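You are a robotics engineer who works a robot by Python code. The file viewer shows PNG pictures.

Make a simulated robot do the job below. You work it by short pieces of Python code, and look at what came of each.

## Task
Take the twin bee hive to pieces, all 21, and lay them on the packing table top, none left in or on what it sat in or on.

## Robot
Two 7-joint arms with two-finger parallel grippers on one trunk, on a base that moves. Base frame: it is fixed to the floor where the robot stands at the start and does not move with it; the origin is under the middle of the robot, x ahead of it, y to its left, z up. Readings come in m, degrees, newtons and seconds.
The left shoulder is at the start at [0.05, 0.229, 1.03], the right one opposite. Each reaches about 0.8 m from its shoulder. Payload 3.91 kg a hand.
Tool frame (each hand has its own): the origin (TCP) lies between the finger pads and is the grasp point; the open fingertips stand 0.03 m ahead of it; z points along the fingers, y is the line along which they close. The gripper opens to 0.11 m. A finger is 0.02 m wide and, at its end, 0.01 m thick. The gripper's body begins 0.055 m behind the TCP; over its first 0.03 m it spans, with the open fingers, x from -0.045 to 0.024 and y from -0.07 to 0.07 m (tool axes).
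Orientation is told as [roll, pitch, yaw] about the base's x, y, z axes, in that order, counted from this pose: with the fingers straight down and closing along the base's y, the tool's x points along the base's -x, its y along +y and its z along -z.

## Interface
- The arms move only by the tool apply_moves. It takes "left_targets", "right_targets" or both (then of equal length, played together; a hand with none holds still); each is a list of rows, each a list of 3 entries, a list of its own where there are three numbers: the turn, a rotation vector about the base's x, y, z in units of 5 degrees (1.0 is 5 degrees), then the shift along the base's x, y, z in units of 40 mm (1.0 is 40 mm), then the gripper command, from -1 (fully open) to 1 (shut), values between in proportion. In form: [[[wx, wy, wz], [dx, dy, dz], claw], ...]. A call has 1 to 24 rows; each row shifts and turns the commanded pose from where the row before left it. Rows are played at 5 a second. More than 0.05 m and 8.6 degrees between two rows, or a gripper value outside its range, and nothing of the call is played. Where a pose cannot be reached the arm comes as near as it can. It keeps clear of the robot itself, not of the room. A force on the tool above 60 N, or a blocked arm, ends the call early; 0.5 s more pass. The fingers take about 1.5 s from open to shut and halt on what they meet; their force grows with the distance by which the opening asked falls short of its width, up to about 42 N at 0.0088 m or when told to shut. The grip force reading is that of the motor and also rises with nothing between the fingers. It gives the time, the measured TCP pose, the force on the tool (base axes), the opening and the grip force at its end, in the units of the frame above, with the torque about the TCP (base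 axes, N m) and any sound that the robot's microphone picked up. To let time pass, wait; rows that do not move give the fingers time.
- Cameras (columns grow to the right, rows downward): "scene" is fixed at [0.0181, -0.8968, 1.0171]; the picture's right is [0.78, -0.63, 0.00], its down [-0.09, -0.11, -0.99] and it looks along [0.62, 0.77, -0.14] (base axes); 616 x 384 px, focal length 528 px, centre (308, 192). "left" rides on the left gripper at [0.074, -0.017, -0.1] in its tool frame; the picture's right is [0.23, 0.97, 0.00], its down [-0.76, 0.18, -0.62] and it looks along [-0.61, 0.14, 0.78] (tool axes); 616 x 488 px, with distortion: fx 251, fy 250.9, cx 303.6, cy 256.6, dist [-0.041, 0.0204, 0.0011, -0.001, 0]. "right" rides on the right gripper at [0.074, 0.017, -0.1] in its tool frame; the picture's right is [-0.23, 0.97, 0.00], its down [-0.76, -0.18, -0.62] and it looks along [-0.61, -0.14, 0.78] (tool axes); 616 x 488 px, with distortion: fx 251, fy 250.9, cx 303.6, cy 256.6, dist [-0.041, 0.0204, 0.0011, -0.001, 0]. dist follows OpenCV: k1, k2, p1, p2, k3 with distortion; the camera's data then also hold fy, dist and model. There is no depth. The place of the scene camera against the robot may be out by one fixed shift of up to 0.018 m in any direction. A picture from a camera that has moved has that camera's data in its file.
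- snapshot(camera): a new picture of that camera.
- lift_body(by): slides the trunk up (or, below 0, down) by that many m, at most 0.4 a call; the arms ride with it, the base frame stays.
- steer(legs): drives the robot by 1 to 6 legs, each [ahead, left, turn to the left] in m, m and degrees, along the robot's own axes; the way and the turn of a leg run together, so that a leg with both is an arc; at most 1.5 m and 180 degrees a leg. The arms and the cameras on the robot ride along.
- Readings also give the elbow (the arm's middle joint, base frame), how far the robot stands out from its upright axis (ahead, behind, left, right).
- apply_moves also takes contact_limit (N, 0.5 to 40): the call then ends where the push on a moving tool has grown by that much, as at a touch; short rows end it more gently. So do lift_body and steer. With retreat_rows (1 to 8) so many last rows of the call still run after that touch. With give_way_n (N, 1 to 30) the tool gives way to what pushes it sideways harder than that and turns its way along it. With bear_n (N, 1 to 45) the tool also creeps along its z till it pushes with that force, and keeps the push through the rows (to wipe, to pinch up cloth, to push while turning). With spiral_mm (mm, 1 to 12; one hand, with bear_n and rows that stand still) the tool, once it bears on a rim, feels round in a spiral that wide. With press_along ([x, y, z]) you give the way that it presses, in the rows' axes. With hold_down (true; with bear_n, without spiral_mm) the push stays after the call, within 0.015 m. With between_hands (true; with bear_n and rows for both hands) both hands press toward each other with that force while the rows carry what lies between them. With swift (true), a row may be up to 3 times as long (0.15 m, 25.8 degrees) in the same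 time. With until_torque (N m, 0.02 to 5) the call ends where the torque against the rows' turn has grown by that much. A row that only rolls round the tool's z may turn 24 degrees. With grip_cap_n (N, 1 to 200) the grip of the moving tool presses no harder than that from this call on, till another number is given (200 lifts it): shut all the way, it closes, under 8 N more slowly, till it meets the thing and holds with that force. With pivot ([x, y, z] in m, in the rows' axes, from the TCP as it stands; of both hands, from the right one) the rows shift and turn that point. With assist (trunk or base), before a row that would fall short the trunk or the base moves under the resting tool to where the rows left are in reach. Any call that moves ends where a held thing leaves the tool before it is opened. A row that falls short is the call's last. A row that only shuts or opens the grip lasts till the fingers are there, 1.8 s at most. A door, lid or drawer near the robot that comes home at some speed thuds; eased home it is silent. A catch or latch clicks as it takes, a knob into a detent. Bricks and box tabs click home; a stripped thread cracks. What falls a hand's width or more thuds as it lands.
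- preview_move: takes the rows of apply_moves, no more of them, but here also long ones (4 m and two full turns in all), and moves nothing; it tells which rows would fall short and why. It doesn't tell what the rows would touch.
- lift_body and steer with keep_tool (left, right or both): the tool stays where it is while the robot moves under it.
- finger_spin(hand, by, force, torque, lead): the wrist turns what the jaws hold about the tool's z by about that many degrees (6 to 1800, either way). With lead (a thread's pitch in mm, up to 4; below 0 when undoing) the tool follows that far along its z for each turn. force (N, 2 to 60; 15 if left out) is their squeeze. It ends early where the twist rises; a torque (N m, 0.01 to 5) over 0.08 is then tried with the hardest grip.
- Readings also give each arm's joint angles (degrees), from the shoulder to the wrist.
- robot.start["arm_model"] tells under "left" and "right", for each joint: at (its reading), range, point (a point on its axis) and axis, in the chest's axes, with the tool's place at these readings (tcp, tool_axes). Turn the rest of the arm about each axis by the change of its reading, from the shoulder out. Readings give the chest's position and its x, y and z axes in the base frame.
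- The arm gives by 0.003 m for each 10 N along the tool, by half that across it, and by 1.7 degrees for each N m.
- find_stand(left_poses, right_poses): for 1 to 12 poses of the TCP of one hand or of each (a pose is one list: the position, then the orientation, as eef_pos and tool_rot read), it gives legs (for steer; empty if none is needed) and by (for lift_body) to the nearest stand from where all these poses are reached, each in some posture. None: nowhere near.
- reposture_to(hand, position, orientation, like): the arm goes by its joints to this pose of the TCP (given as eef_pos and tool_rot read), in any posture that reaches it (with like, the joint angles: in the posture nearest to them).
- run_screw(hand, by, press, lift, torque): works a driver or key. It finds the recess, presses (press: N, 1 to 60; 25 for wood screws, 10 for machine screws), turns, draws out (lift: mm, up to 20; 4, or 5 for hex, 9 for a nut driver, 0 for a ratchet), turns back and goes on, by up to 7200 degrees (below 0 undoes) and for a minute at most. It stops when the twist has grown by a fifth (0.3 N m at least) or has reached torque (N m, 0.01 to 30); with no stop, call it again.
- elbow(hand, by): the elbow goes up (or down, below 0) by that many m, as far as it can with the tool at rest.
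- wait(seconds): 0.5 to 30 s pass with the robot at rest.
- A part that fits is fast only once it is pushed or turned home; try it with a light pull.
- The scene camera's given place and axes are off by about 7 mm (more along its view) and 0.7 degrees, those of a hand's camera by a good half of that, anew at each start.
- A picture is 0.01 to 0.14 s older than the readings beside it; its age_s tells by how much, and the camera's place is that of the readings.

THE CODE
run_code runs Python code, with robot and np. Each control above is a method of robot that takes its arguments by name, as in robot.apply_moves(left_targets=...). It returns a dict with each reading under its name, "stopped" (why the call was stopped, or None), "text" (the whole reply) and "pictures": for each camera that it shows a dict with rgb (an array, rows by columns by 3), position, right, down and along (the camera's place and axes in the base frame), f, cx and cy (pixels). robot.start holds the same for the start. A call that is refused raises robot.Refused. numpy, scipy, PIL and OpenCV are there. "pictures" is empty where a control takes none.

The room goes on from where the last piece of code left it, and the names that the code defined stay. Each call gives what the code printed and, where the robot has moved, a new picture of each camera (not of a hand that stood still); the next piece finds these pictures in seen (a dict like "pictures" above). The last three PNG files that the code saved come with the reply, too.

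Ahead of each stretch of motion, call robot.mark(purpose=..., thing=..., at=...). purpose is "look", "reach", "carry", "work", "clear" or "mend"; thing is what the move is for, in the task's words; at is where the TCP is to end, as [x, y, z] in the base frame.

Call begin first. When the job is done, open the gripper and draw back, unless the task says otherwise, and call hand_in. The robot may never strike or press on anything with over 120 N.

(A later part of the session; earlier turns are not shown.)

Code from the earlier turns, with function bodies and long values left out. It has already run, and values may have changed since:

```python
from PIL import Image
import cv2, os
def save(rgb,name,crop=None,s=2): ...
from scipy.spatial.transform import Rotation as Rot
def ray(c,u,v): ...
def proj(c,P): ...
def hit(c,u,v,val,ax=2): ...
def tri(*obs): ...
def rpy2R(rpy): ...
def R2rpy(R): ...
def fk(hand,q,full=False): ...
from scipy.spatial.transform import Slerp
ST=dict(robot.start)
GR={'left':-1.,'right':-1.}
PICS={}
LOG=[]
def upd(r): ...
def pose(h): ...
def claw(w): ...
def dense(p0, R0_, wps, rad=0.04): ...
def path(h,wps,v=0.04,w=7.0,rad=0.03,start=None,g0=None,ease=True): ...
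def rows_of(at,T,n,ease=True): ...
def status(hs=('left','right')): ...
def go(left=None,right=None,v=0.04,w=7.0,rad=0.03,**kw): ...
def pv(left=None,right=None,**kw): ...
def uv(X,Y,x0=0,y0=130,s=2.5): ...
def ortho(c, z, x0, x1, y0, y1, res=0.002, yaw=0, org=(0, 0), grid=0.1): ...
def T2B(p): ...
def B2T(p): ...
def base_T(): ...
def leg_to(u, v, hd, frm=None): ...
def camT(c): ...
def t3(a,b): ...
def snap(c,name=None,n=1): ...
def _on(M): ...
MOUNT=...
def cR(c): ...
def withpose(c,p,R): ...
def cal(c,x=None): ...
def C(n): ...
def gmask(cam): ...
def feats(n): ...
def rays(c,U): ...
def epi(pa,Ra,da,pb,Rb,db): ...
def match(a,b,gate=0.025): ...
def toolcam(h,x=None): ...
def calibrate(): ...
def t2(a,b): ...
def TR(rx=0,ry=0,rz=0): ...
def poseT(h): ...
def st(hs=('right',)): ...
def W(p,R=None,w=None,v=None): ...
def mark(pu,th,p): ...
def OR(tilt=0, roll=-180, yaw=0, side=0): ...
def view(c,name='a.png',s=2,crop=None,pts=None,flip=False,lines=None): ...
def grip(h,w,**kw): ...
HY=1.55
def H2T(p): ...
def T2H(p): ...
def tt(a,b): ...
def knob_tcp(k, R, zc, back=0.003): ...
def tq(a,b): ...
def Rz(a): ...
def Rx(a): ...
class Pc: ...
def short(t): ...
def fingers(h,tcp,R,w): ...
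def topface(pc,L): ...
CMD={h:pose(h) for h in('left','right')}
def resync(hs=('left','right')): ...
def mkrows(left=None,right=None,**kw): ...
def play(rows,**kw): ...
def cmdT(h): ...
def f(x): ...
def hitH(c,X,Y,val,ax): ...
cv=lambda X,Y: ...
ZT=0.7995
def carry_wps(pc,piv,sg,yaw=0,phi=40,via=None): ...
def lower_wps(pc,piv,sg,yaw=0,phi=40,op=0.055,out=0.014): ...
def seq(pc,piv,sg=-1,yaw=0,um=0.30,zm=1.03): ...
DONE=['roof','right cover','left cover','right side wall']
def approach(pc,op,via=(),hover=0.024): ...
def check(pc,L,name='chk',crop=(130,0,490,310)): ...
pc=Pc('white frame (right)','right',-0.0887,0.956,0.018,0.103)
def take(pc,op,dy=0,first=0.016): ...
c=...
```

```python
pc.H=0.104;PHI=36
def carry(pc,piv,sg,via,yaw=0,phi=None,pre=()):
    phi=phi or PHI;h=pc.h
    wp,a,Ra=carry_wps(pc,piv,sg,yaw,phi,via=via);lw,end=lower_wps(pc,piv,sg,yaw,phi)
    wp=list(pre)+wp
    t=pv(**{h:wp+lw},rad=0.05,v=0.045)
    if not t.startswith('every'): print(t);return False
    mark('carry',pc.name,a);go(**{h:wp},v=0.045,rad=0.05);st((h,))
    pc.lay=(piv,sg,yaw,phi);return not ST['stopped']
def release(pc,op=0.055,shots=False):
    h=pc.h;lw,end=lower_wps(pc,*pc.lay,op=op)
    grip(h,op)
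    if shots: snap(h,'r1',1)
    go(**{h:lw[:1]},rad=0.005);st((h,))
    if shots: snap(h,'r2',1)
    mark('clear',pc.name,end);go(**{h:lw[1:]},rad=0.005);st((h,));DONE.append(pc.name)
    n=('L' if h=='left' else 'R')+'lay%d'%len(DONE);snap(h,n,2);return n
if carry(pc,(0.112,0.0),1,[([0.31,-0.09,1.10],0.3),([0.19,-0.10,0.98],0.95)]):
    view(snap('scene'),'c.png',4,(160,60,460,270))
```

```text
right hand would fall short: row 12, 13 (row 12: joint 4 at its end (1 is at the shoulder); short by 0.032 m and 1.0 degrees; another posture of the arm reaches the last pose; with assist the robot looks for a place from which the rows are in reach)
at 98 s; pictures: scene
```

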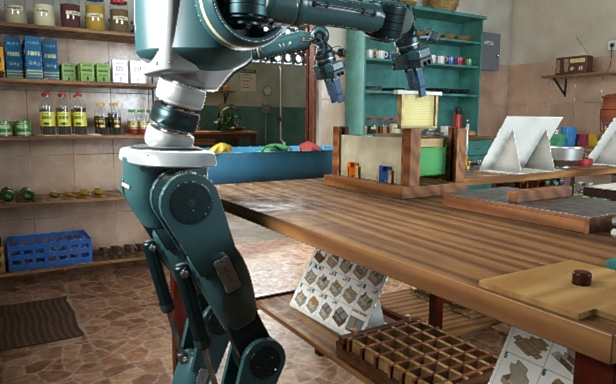

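```python
def carry_wps(pc,piv,sg,yaw=0,phi=40,via=None):
    a,Ra=pc.laypose(piv,sg,phi,yaw,dz=0.0015);R0_=CMD[pc.h][1]
    sl=Slerp([0,1],Rot.from_matrix([R0_,Ra]));L=[]
    for q,f in via: L.append(W(q,sl(f).as_matrix()))
    o=getattr(pc,'off',(0,0,0.04))
    return L+[W(a+o,Ra),W(a+[0,0,0.012],Ra,None,0.025),W(a,Ra,None,0.008)],a,Ra
def wristd(h,wps):
    at,T=path(h,wps,start=CMD[h],rad=0.05);ch=np.array(ST['chest position']);A=np.array(ST['chest axes'])
    hd=Rz(ST['robot x, y, heading'][2]);sh=ch+hd@np.array([0.05,0.229 if h=='left' else -0.229,0])
    d=[np.linalg.norm(p-0.19*R[:,2]-sh) for p,R,g in (at(t) for t in np.linspace(0,T,100))];return round(min(d),3),round(max(d),3)
pc.off=(0.06,0,0.03)
via=[([0.31,-0.09,1.10],0.3),([0.25,-0.09,0.97],0.95)]
print(wristd('right',carry_wps(pc,(0.112,0.0),1,0,36,via)[0]))
if carry(pc,(0.112,0.0),1,via):
    view(snap('scene'),'c.png',4,(160,60,460,270))
```

```text
(np.float64(0.256), np.float64(0.56))
right T [ 0.1045 -0.0897  0.8768] rpy [-55.8  11.3 163.5] F [-0.7  0.5 -1.4] M [-0.05  0.04  0.  ] open 0.0168 gf 42.0 elb [-0.091 -0.498  1.038] q [-13.5, 54.5, -51.4, 136.0, -161.1, 26.2, 75.7]
t 102.3 stopped None base [-0.1119 -0.0257  0.3   ] chest z 1.2285 []
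at 102 s; pictures: scene, right, c.png
```

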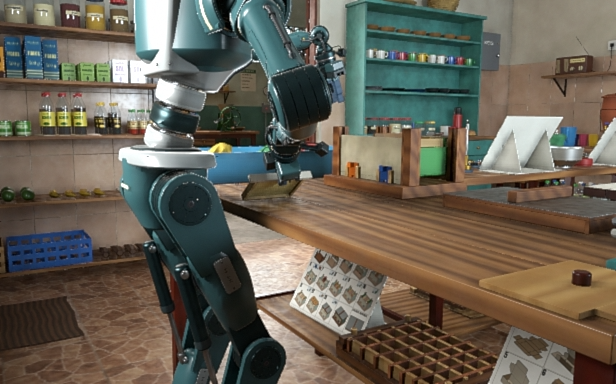

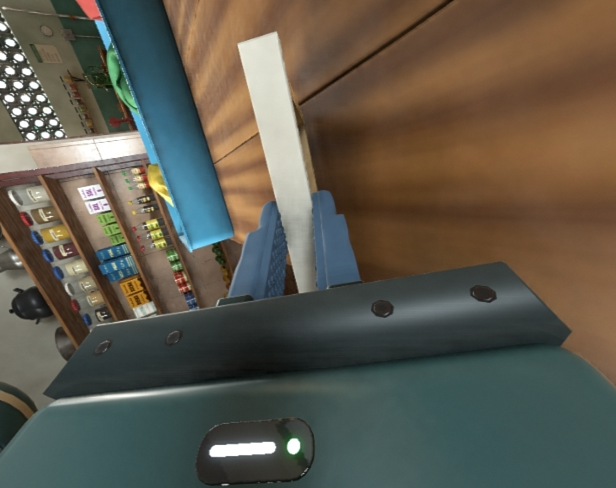

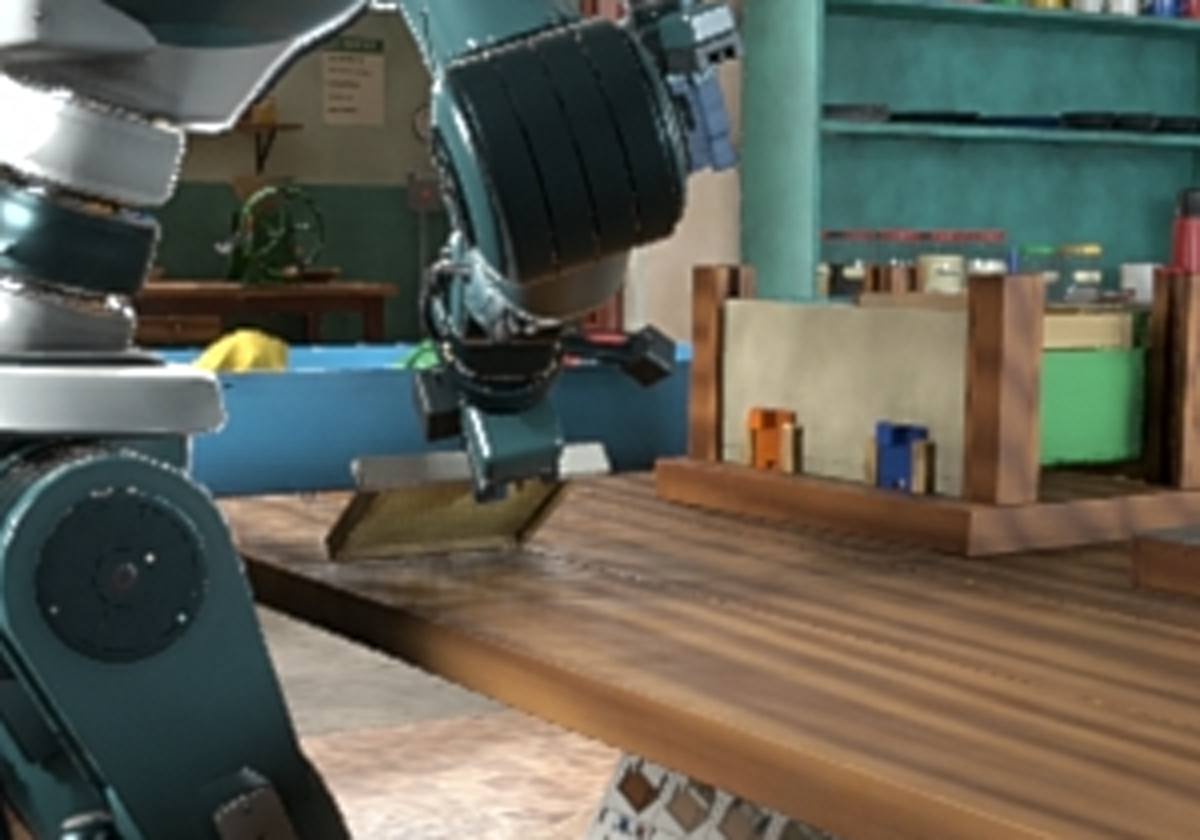

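```python
n=release(pc,shots=True)
Image.fromarray(np.hstack([PICS[k]['rgb'][:330,120:480] for k in('r1','r2',n)])).resize((1620,495),Image.BICUBIC).save('a.png')
Image.fromarray(ortho(C(n),ZT+0.018,0.0,0.25,-0.2,0.05,0.0004,grid=0.02)).save('b.png')
view(snap('scene'),'c.png',4,(160,60,460,270))
```

```text
right T [ 0.1054 -0.1058  0.8492] rpy [-55.8  11.3 163.5] F [-0.2 -0.3 -0.4] M [ 0.02 -0.05 -0.01] open 0.0551 gf 0.1 elb [-0.098 -0.506  1.041] q [-17.3, 55.0, -47.9, 130.8, -153.0, 20.2, 65.9]
t 104.5 stopped None base [-0.1119 -0.0257  0.3   ] chest z 1.2274 []
right T [ 0.1019 -0.1312  0.8851] rpy [-55.8  11.3 163.5] F [-0.6  0.  -0.3] M [0.01 0.   0.  ] open 0.0549 gf 0.1 elb [-0.108 -0.522  1.076] q [-25.1, 61.0, -37.2, 137.7, -144.6, 21.1, 61.4]
t 106.0 stopped None base [-0.1119 -0.0257  0.3   ] chest z 1.2275 []
at 106 s; pictures: scene, right, a.png, b.png, c.png
```

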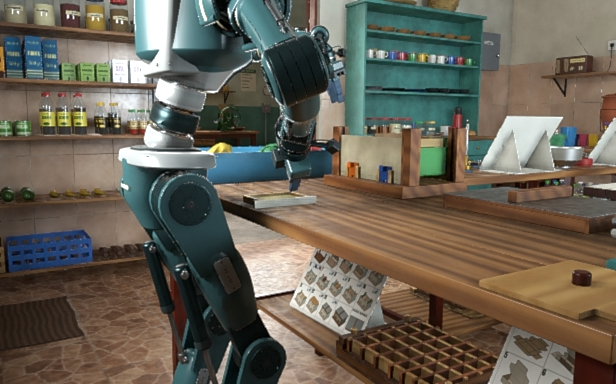

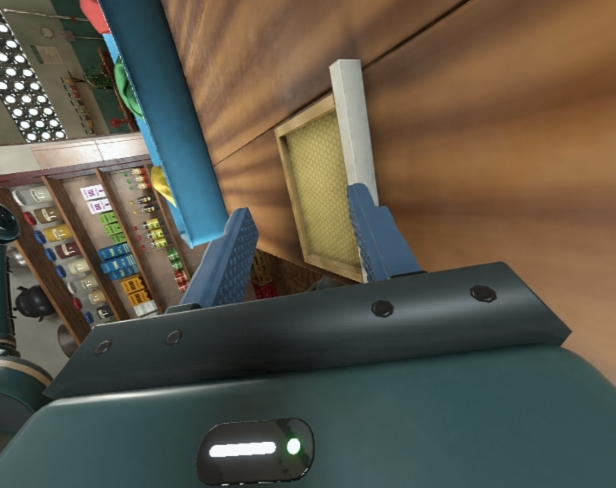

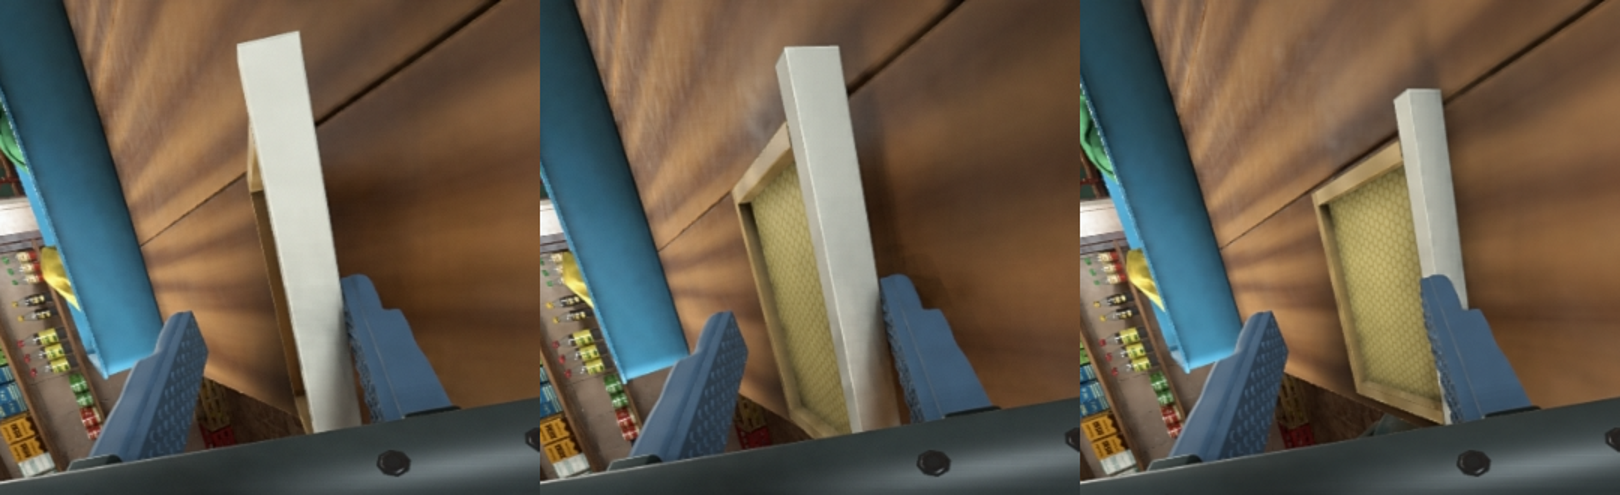

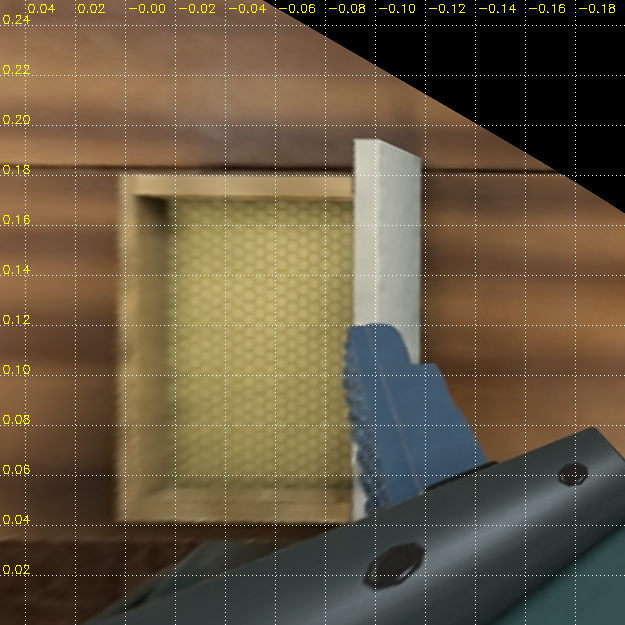

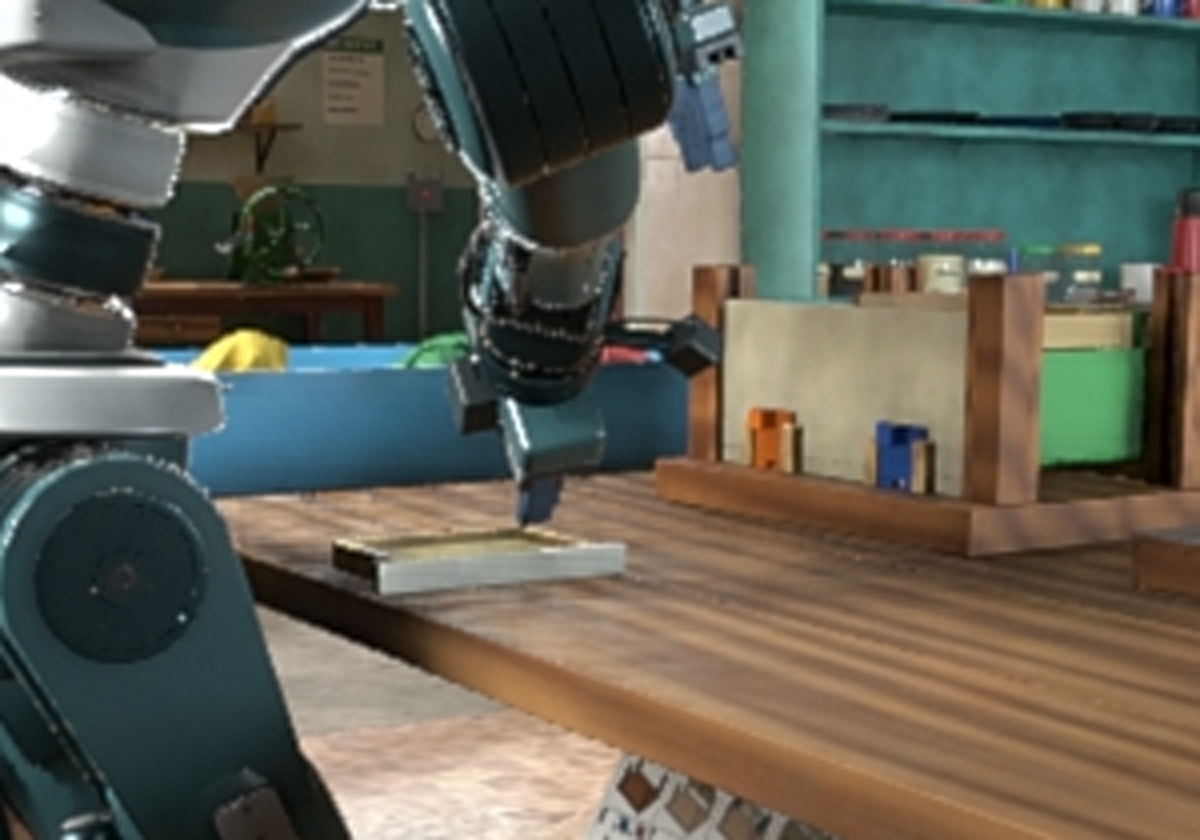

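```python
def path(h,wps,v=0.04,w=7.0,rad=0.03,start=None,g0=None,ease=True):
    p0,R0_=pose(h) if start is None else start
    P,Q,G=dense(p0,R0_,wps);G[0]=GR[h] if g0 is None else g0
    for i in range(1,len(G)):
        if G[i] is None:G[i]=G[i-1]
    T=[0]
    for i in range(1,len(P)):
        vi=wps[i-1][3] if len(wps[i-1])>3 and wps[i-1][3] else v
        ang=np.degrees(Rot.from_matrix(Q[i]@Q[i-1].T).magnitude())
        T.append(T[-1]+max(np.linalg.norm(P[i]-P[i-1])/vi,ang/w,1e-3))
    T=np.array(T);P=np.array(P);sl=Slerp(T,Rot.from_matrix(Q))
    def at(t):
        t=np.clip(t,0,T[-1]);p=np.array([np.interp(t,T,P[:,k]) for k in range(3)])
        for i in range(1,len(P)-1):
            l0=np.linalg.norm(P[i]-P[i-1]);l1=np.linalg.norm(P[i+1]-P[i])
            ri=wps[i-1][4] if len(wps[i-1])>4 and wps[i-1][4] is not None else rad
            if l0<1e-5 or l1<1e-5 or ri<=0: continue
            r=min(ri,l0*.45,l1*.45);ta=T[i]-(T[i]-T[i-1])*r/l0;tb=T[i]+(T[i+1]-T[i])*r/l1
            if ta<t<tb:
                s=0.5*(t-ta)/(T[i]-ta) if t<T[i] else 0.5+0.5*(t-T[i])/(tb-T[i])
                a=P[i]+(P[i-1]-P[i])*r/l0;b=P[i]+(P[i+1]-P[i])*r/l1
                p=(1-s)**2*a+2*s*(1-s)*P[i]+s*s*b
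        return p,sl(t).as_matrix(),float(np.interp(t,T,G))
    return at,T[-1]
def W(p,R=None,w=None,v=None,rad=None): return (None if p is None else T2B(p),R,None if w is None else claw(w),v,rad)
def lift_wps(pc,clear=0.958):
    g,Rg_=pc.tool();p=cmdT(pc.h);z=g[2]+clear+0.034-(pc.P[2]-pc.H)
    return [W([p[0],p[1],z],None,None,0.018,0),W([p[0],p[1],z+0.018],None,None,0.018,0.008)],z+0.018
pc=Pc('yellow frame (right)','right',-0.056,0.956,0.018,0.104)
approach(pc,0.0235,via=[([0.24,-0.13,0.94],0.25),([0.38,-0.07,1.06],0.9)]);check(pc,0.167)
```

```text
right T [ 0.5334 -0.0493  0.9944] rpy [  -0.2   19.9 -178.6] F [-0.1  0.6  0.3] M [-0.01  0.03 -0.03] open 0.0235 gf 0.1 elb [ 0.241 -0.245  1.142] q [72.6, 1.4, -63.9, 50.5, -133.0, 82.4, 42.0]
t 109.5 stopped None base [-0.1119 -0.0257  0.3   ] chest z 1.2276 []
tcp in piece frame [-0.0094  0.0002  0.0384] cam-based [-0.0091  0.0009  0.04  ] want [-0.0075  0.      0.0156]
at 109 s; pictures: scene, right, b.png, a.png
```

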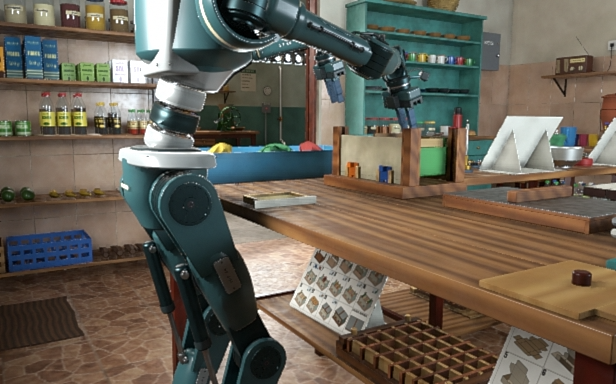

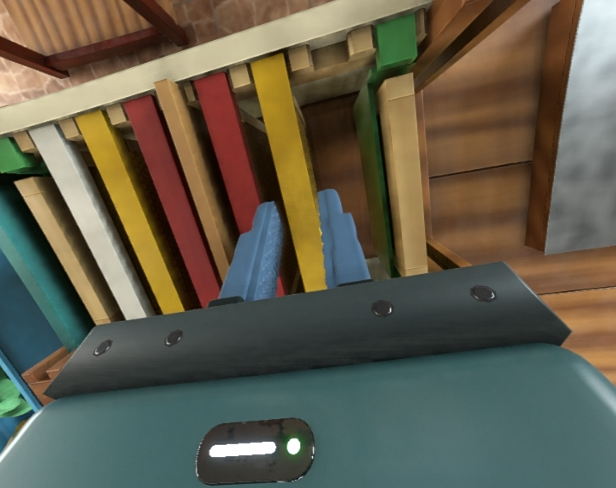

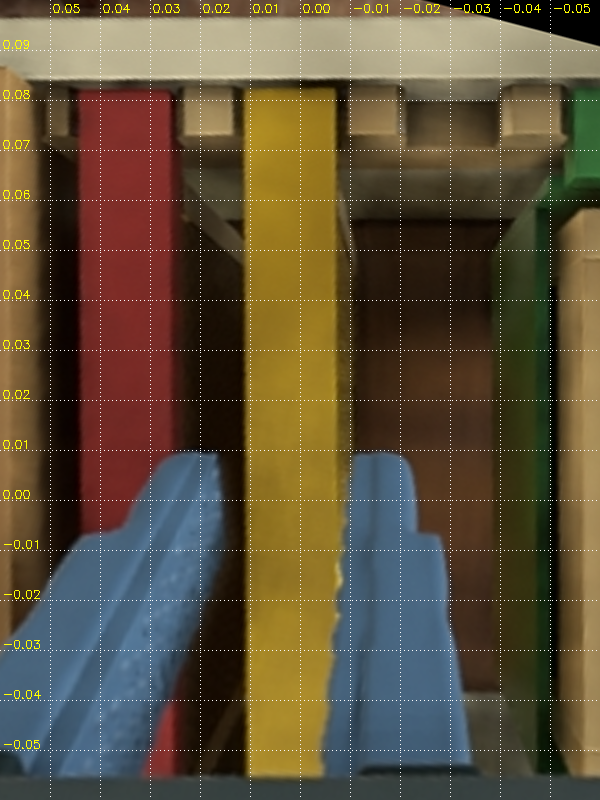

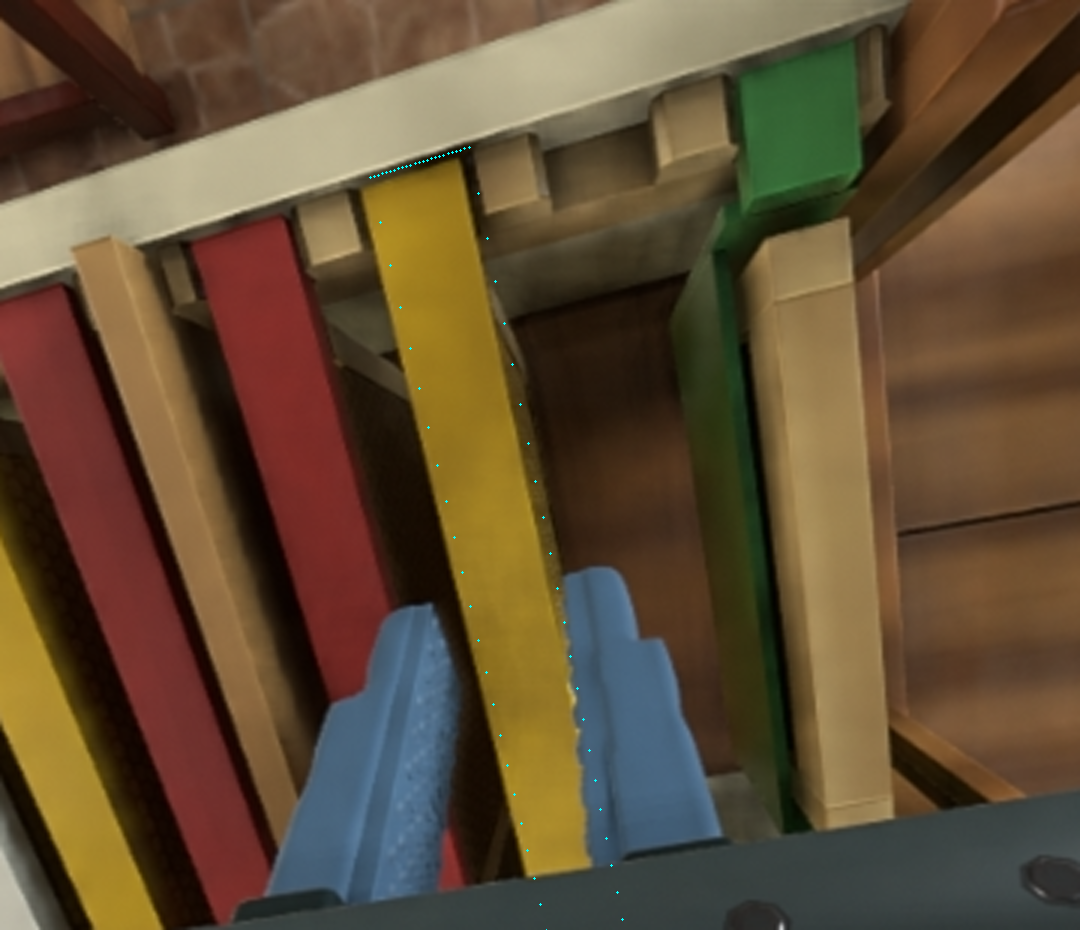

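```python
def offs(pc,name='chk',xr=(0.02,0.06)):
    c=C(name);res=0.0002;im=ortho(c,pc.P[2],xr[0],xr[1],-0.02,0.02,res,np.degrees(np.arctan2(pc.R[1,0],pc.R[0,0])),pc.P[:2],grid=0).astype(float)
    pr=im.mean(0);gr=np.linalg.norm(np.gradient(cv2.GaussianBlur(pr[None],(0,0),1.5)[0],axis=0),axis=1);ys=0.02-res*np.arange(len(gr))
    best=None
    for d in np.arange(-0.004,0.004,0.0001):
        s=np.interp(-(d+pc.tau/2),-ys,gr)*np.interp(-(d-pc.tau/2),-ys,gr)
        if best is None or s>best[0]:best=(s,d)
    ct=pc.R.T@(B2T(PICS[name]['position']-cR(PICS[name])@MOUNT[pc.h][1].T@MOUNT[pc.h][0])-pc.P)
    print('bar at',round(best[1],4),'score',round(best[0],1),'-> dy',round(best[1]-ct[1],4));return best[1]-ct[1]
dy=offs(pc)
if take(pc,0.0235,dy):
    pre,z=lift_wps(pc);pc.off=(0.05,0,0.035)
    if carry(pc,(0.112,-0.12),1,[([0.31,-0.09,z-0.01],0.3),([0.24,-0.19,0.98],0.95)],pre=pre):
        n=release(pc)
        Image.fromarray(ortho(C(n),ZT+0.018,0.0,0.25,-0.32,0.05,0.0004,grid=0.02)).save('b.png')
```

```text
bar at 0.002 score 354.0 -> dy 0.0011
right T [ 0.5337 -0.047   0.9707] rpy [  -0.3   19.9 -178.6] F [0.4 0.6 0. ] M [ 0.    0.   -0.02] open 0.0235 gf 0.0 elb [ 0.238 -0.242  1.137] q [70.9, 0.6, -64.9, 48.5, -133.8, 79.4, 41.9]
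t 111.1 stopped None base [-0.1119 -0.0257  0.2   ] chest z 1.2276 []
right T [ 0.5351 -0.0491  0.97  ] rpy [  -0.2   19.9 -178.6] F [ 0.3 -1.6  0.8] M [-0.07  0.02 -0.02] open 0.0177 gf 41.7 elb [ 0.238 -0.24   1.134] q [70.9, 0.7, -64.9, 48.5, -133.8, 79.5, 41.9]
t 111.7 stopped None base [-0.1119 -0.0258  0.2   ] chest z 1.2276 []
right T [ 0.5355 -0.0483  0.9871] rpy [  -0.3   19.9 -178.6] F [ 0.1 -0.7 -2.6] M [ 0.01 -0.04  0.02] open 0.0176 gf 42.2 elb [ 0.242 -0.243  1.143] q [72.4, 0.8, -64.4, 49.2, -133.0, 81.2, 41.8]
t 113.1 stopped None base [-0.1119 -0.0257  0.3   ] chest z 1.2276 []
right T [ 0.1033 -0.211   0.8801] rpy [-55.7  11.6 163.4] F [ 0.3  0.3 -2.3] M [-0.13  0.03  0.01] open 0.0176 gf 41.6 elb [-0.083 -0.562  1.168] q [-39.6, 80.3, -25.0, 133.1, -39.9, 3.1, -35.5]
t 119.4 stopped None base [-0.112  -0.0257  0.2   ] chest z 1.2268 []
right T [ 0.1036 -0.2276  0.8502] rpy [-55.8  11.6 163.4] F [-0.2 -1.  -1.6] M [-0.01 -0.04  0.03] open 0.0556 gf 0.8 elb [-0.102 -0.555  1.149] q [-40.9, 74.9, -23.2, 126.4, -40.6, 9.1, -38.3]
t 121.3 stopped None base [-0.1119 -0.0257  0.3   ] chest z 1.2268 []
right T [ 0.1033 -0.2519  0.886 ] rpy [-55.9  11.9 163.4] F [-0.2 -1.4 -0.2] M [ 0.03 -0.01  0.  ] open 0.0555 gf 0.0 elb [-0.179 -0.533  1.151] q [-64.8, 61.9, 11.6, 130.2, -67.3, 26.2, -13.9]
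t 122.8 stopped None base [-0.112  -0.0257  0.3   ] chest z 1.2297 []
at 123 s; pictures: scene, right, b.png
```

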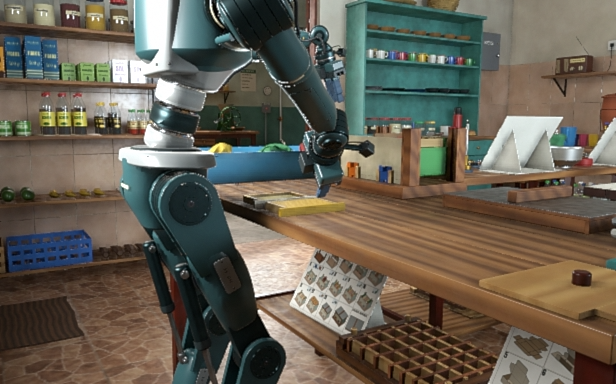

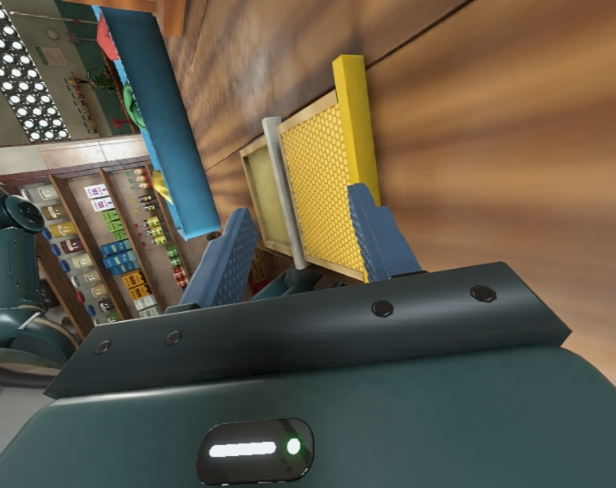

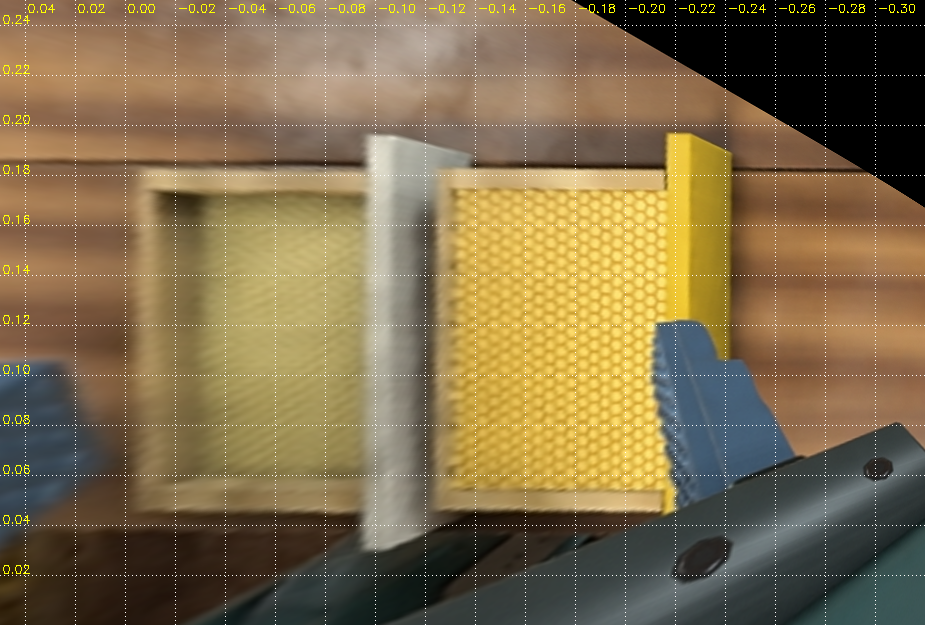

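```python
pc=Pc('divider','right',0.0,0.966,0.008,0.131,tilt=18,dx=-0.015,depth=0.0085)
if approach(pc,0.018,via=[([0.24,-0.22,0.95],0.25),([0.38,-0.04,1.07],0.9)],hover=0.018):
    check(pc,0.168);dy=offs(pc)
```

```text
right T [0.5201 0.0077 1.0053] rpy [  -0.1   17.9 -178.4] F [-1.  -0.5 -0.1] M [-0.01 -0.    0.02] open 0.0179 gf 0.1 elb [ 0.241 -0.2    1.165] q [77.2, -7.0, -68.6, 42.5, -128.1, 82.6, 44.9]
t 126.5 stopped None base [-0.1119 -0.0257  0.3   ] chest z 1.2278 []
tcp in piece frame [-0.0211  0.0015  0.0393] cam-based [-0.0209  0.0001  0.0396] want [-0.0218  0.      0.0231]
bar at -0.0006 score 397.3 -> dy -0.0007
at 127 s; pictures: scene, right, b.png, a.png
```

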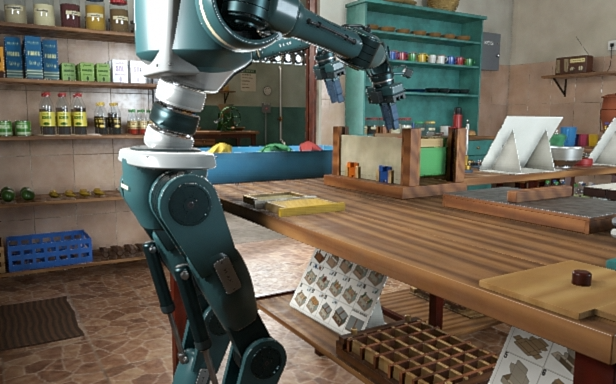

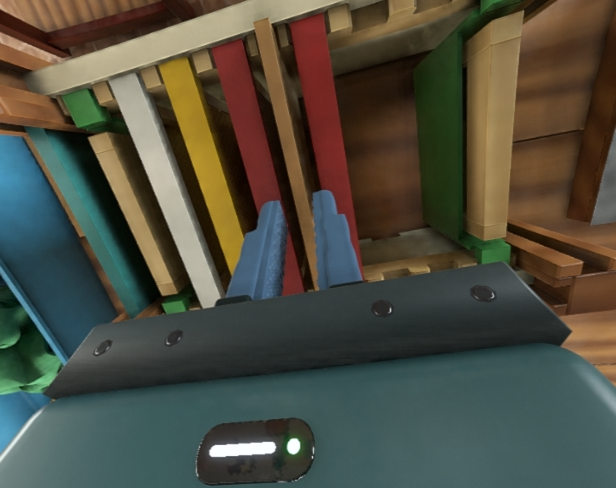

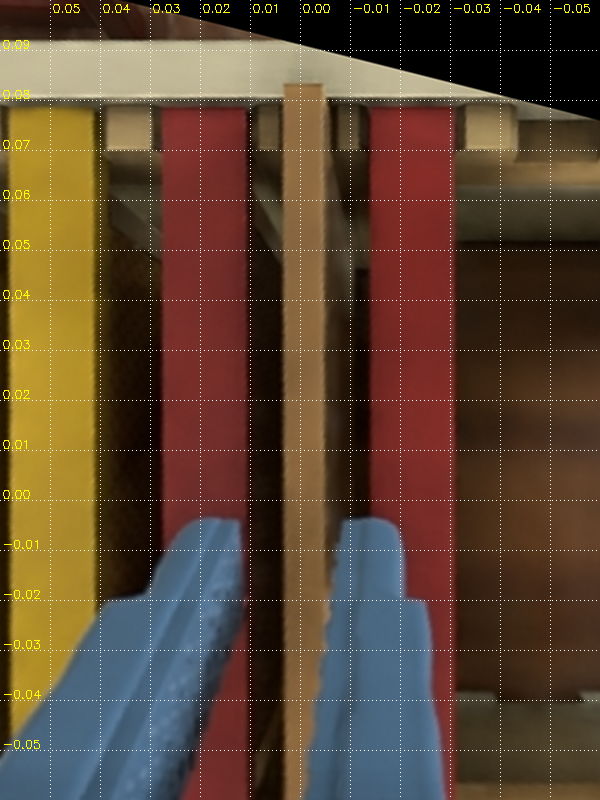

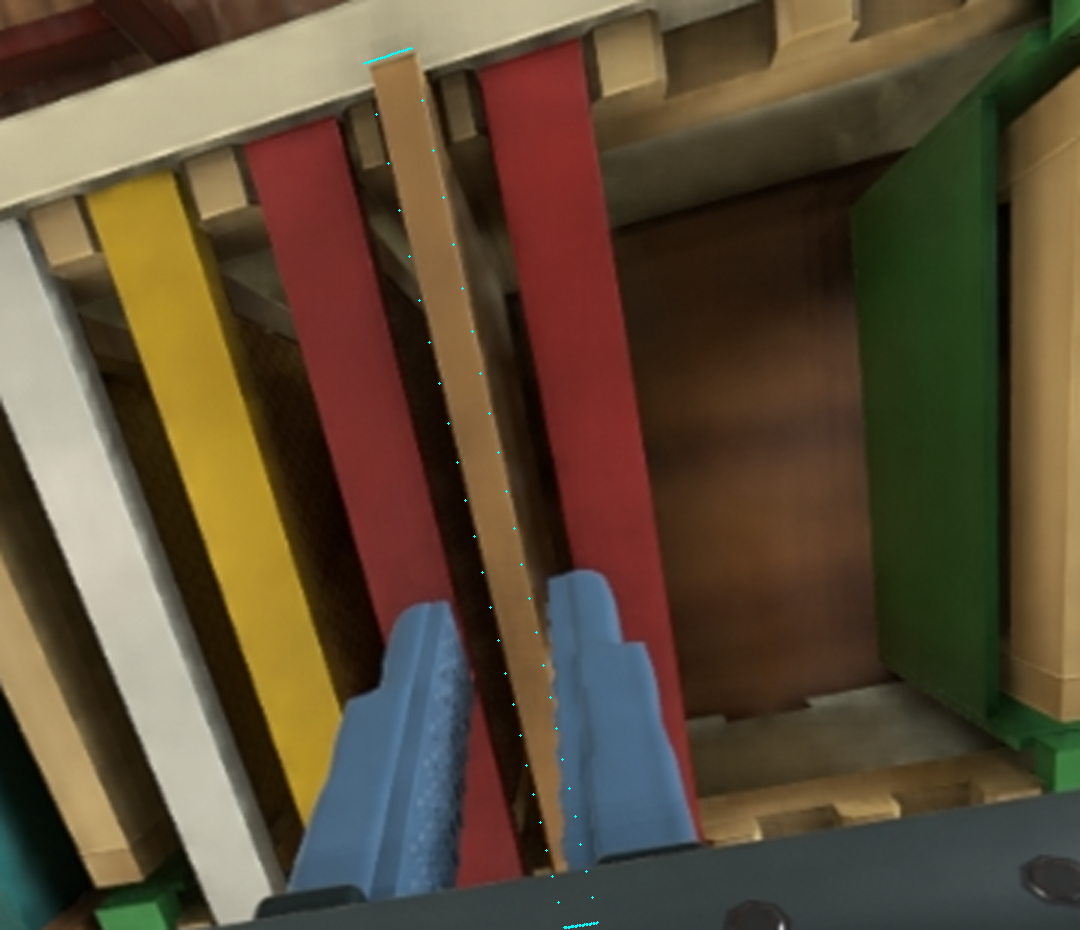

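```python
if take(pc,0.013,dy):
    pre,z=lift_wps(pc);print(z,wristd('right',pre))
    go(right=pre[:1],v=0.016);st()
    snap('scene','S19',3);view('S19','c.png',6,(310,40,490,210))
    c=C('S19');p,_=poseT('right');top=p-pc.R@pc.g;print(top,proj(c,[top,top-[0,0,pc.H]])*6-[310*6,240])
```

```text
right T [0.5221 0.0053 0.9878] rpy [  -0.1   17.9 -178.4] F [ 0.6 -0.   0. ] M [-0.03 -0.    0.  ] open 0.0132 gf 0.3 elb [ 0.241 -0.202  1.16 ] q [75.7, -7.0, -69.4, 41.8, -128.6, 80.7, 44.7]
t 127.8 stopped None base [-0.1119 -0.0257  0.2   ] chest z 1.2278 []
right T [0.522  0.0057 0.9879] rpy [  -0.2   17.9 -178.4] F [0.7 0.8 1.3] M [0.06 0.02 0.03] open 0.0071 gf 42.3 elb [ 0.241 -0.202  1.16 ] q [75.7, -7.0, -69.4, 41.8, -128.6, 80.6, 44.7]
t 128.3 stopped None base [-0.1119 -0.0257  0.3   ] chest z 1.2279 []
right T [0.519  0.0063 1.0033] rpy [   0.    17.8 -178.4] F [ 0.6 -2.  -1.2] M [-0.05  0.01  0.01] open 0.0071 gf 42.5 elb [ 0.24  -0.196  1.168] q [77.1, -7.1, -68.9, 42.0, -127.9, 82.1, 44.6]
t 129.8 stopped None base [-0.112  -0.0257  0.2   ] chest z 1.2278 []
1.164121865432604 (np.float64(0.582), np.float64(0.594))
right T [0.519  0.0065 1.1462] rpy [   0.    17.8 -178.4] F [ 1.1 -0.2 -1.2] M [-0.02  0.04 -0.01] open 0.0071 gf 41.7 elb [ 0.244 -0.189  1.248] q [91.8, -9.1, -64.3, 38.4, -121.5, 93.6, 41.6]
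t 131.9 stopped None base [-0.112  -0.0257  0.3   ] chest z 1.2278 []
[0.5408 0.0071 1.1231] [[526.9624 237.1108]
 [519.5592 509.7877]]
at 132 s; pictures: scene, right, c.png
```

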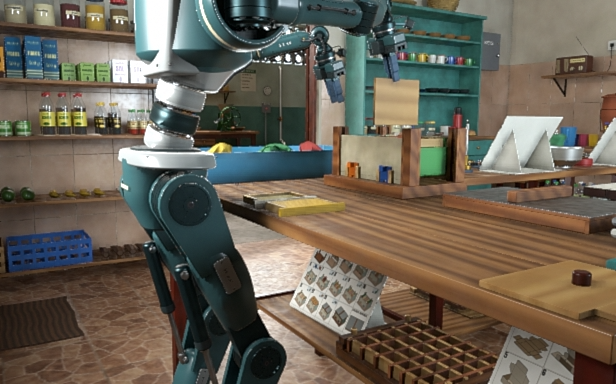

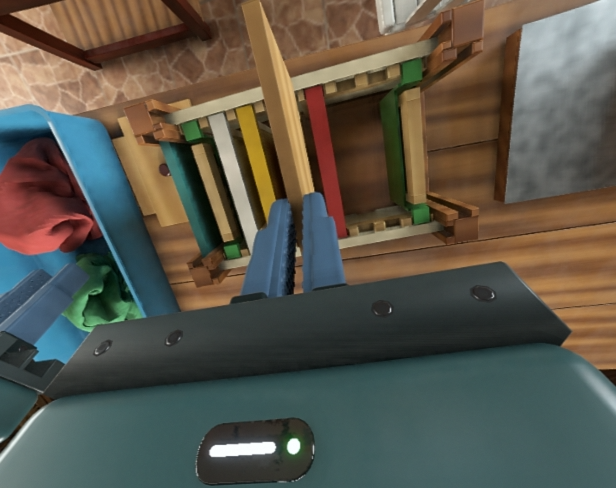

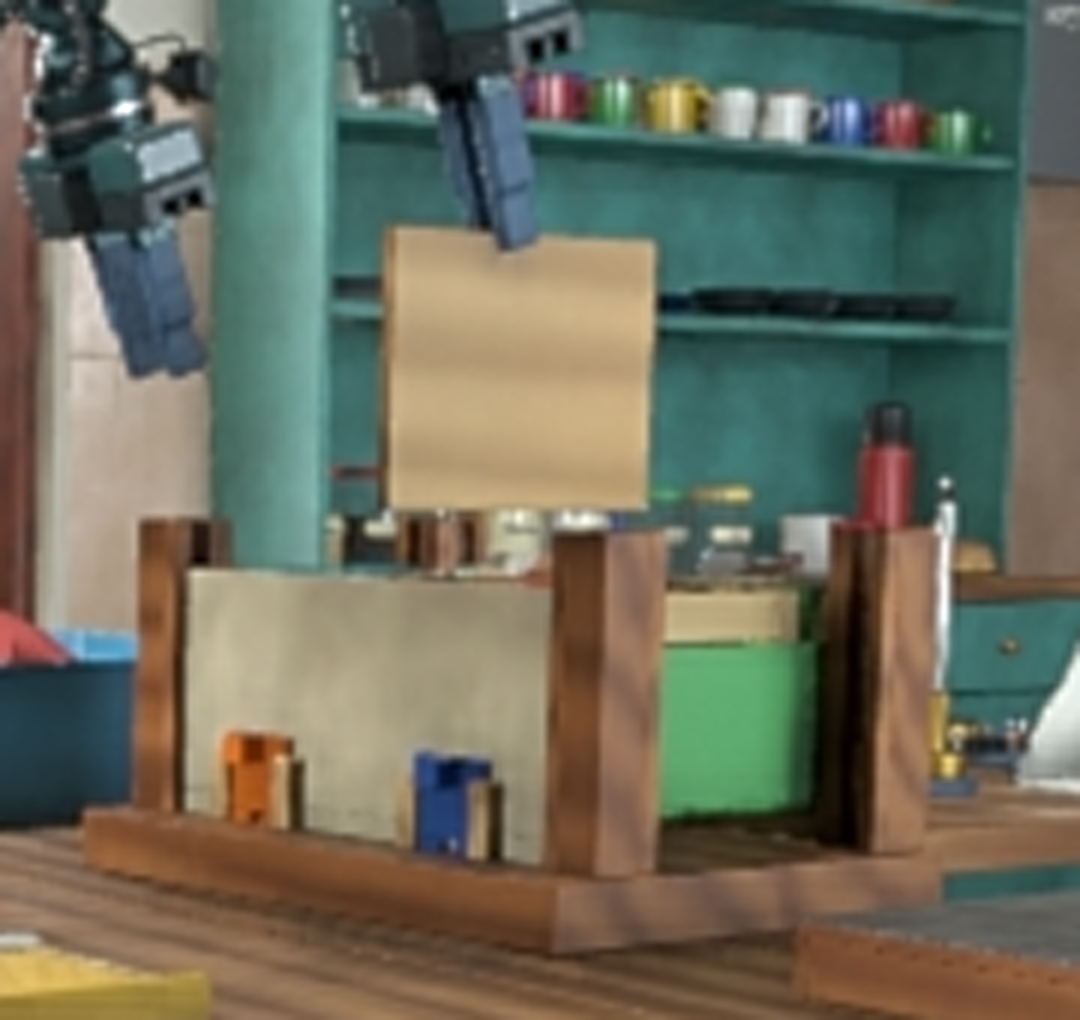

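```python
pc.H=0.1315;pc.off=(0.04,-0.005,0.035)
if carry(pc,(0.112,-0.239),1,[([0.30,-0.06,1.145],0.25),([0.22,-0.31,1.0],0.95)],phi=32):
    a=snap('right','r0');p,R=poseT('right')
    view('r0',s=3,crop=(130,0,490,310),lines=[[p+R@pc.Rg.T@(np.array(q)-pc.g) for q in([0,0.004,0],[.084,.004,0],[.084,-.004,0],[.084,-.004,-.1315],[0,-.004,-.1315])]])
```

```text
right T [ 0.0896 -0.369   0.8859] rpy [-59.5   9.7 164.4] F [ 0.5 -0.4  1.3] M [0.1  0.05 0.03] open 0.0071 gf 42.2 elb [-0.082 -0.564  1.254] q [35.2, 100.4, -103.7, 112.1, 6.5, 42.3, -77.7]
t 136.3 stopped None base [-0.1119 -0.0257  0.2   ] chest z 1.2293 []
at 136 s; pictures: scene, right, a.png
```

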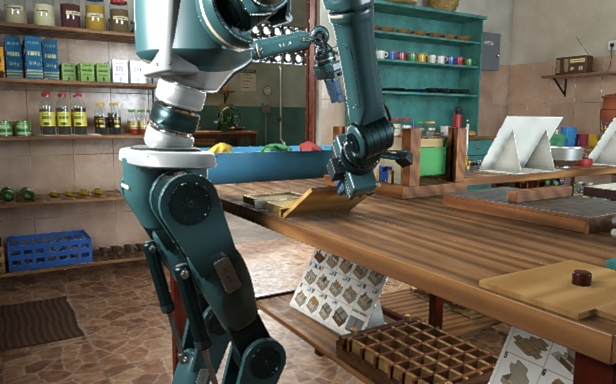

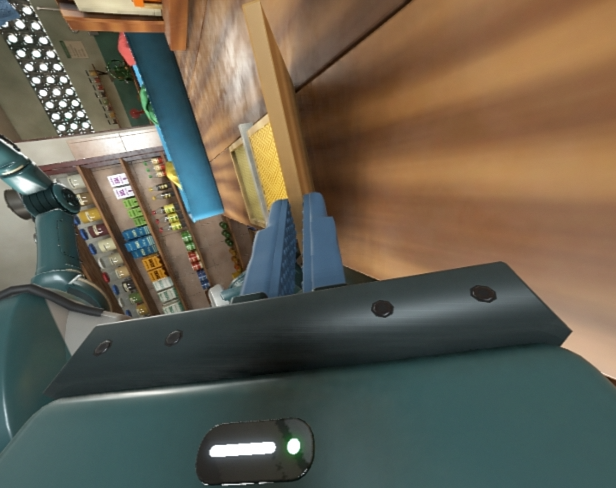

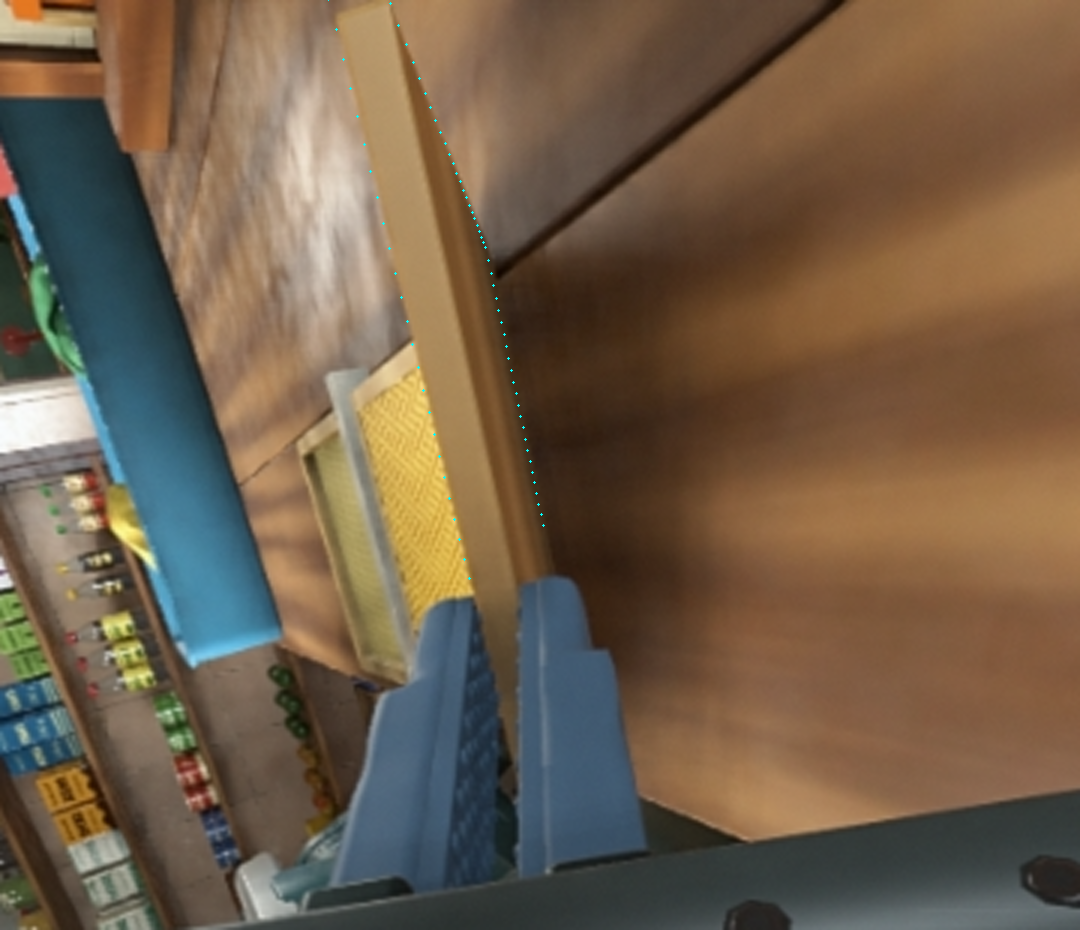

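```python
n=release(pc,op=0.048,shots=True)
Image.fromarray(np.hstack([PICS[k]['rgb'][:330,120:480] for k in('r1','r2',n)])).resize((1620,495),Image.BICUBIC).save('a.png')
Image.fromarray(ortho(C(n),ZT+0.008,0.0,0.25,-0.45,-0.1,0.0004,grid=0.02)).save('b.png')
print([l for t in LOG for l in t.split('\n') if 'thud' in l or 'sound' in l])
```

```text
right T [ 0.0903 -0.3792  0.8461] rpy [-59.5   9.5 164.4] F [-0.2 -0.9  0.7] M [ 0.06  0.04 -0.02] open 0.0485 gf 0.1 elb [-0.061 -0.569  1.226] q [34.3, 93.7, -106.4, 103.8, 11.0, 44.8, -83.0]
t 138.8 stopped None base [-0.1119 -0.0257  0.2   ] chest z 1.2293 []
right T [ 0.0898 -0.4046  0.8835] rpy [-59.4   9.7 164.4] F [ 0.1 -0.7 -0.3] M [-0.02  0.01 -0.01] open 0.0485 gf 0.0 elb [-0.084 -0.564  1.258] q [34.4, 100.7, -102.7, 105.5, 5.7, 49.2, -76.4]
t 140.2 stopped None base [-0.1119 -0.0257  0.3   ] chest z 1.2293 []
[]
at 140 s; pictures: scene, right, a.png, b.png
```

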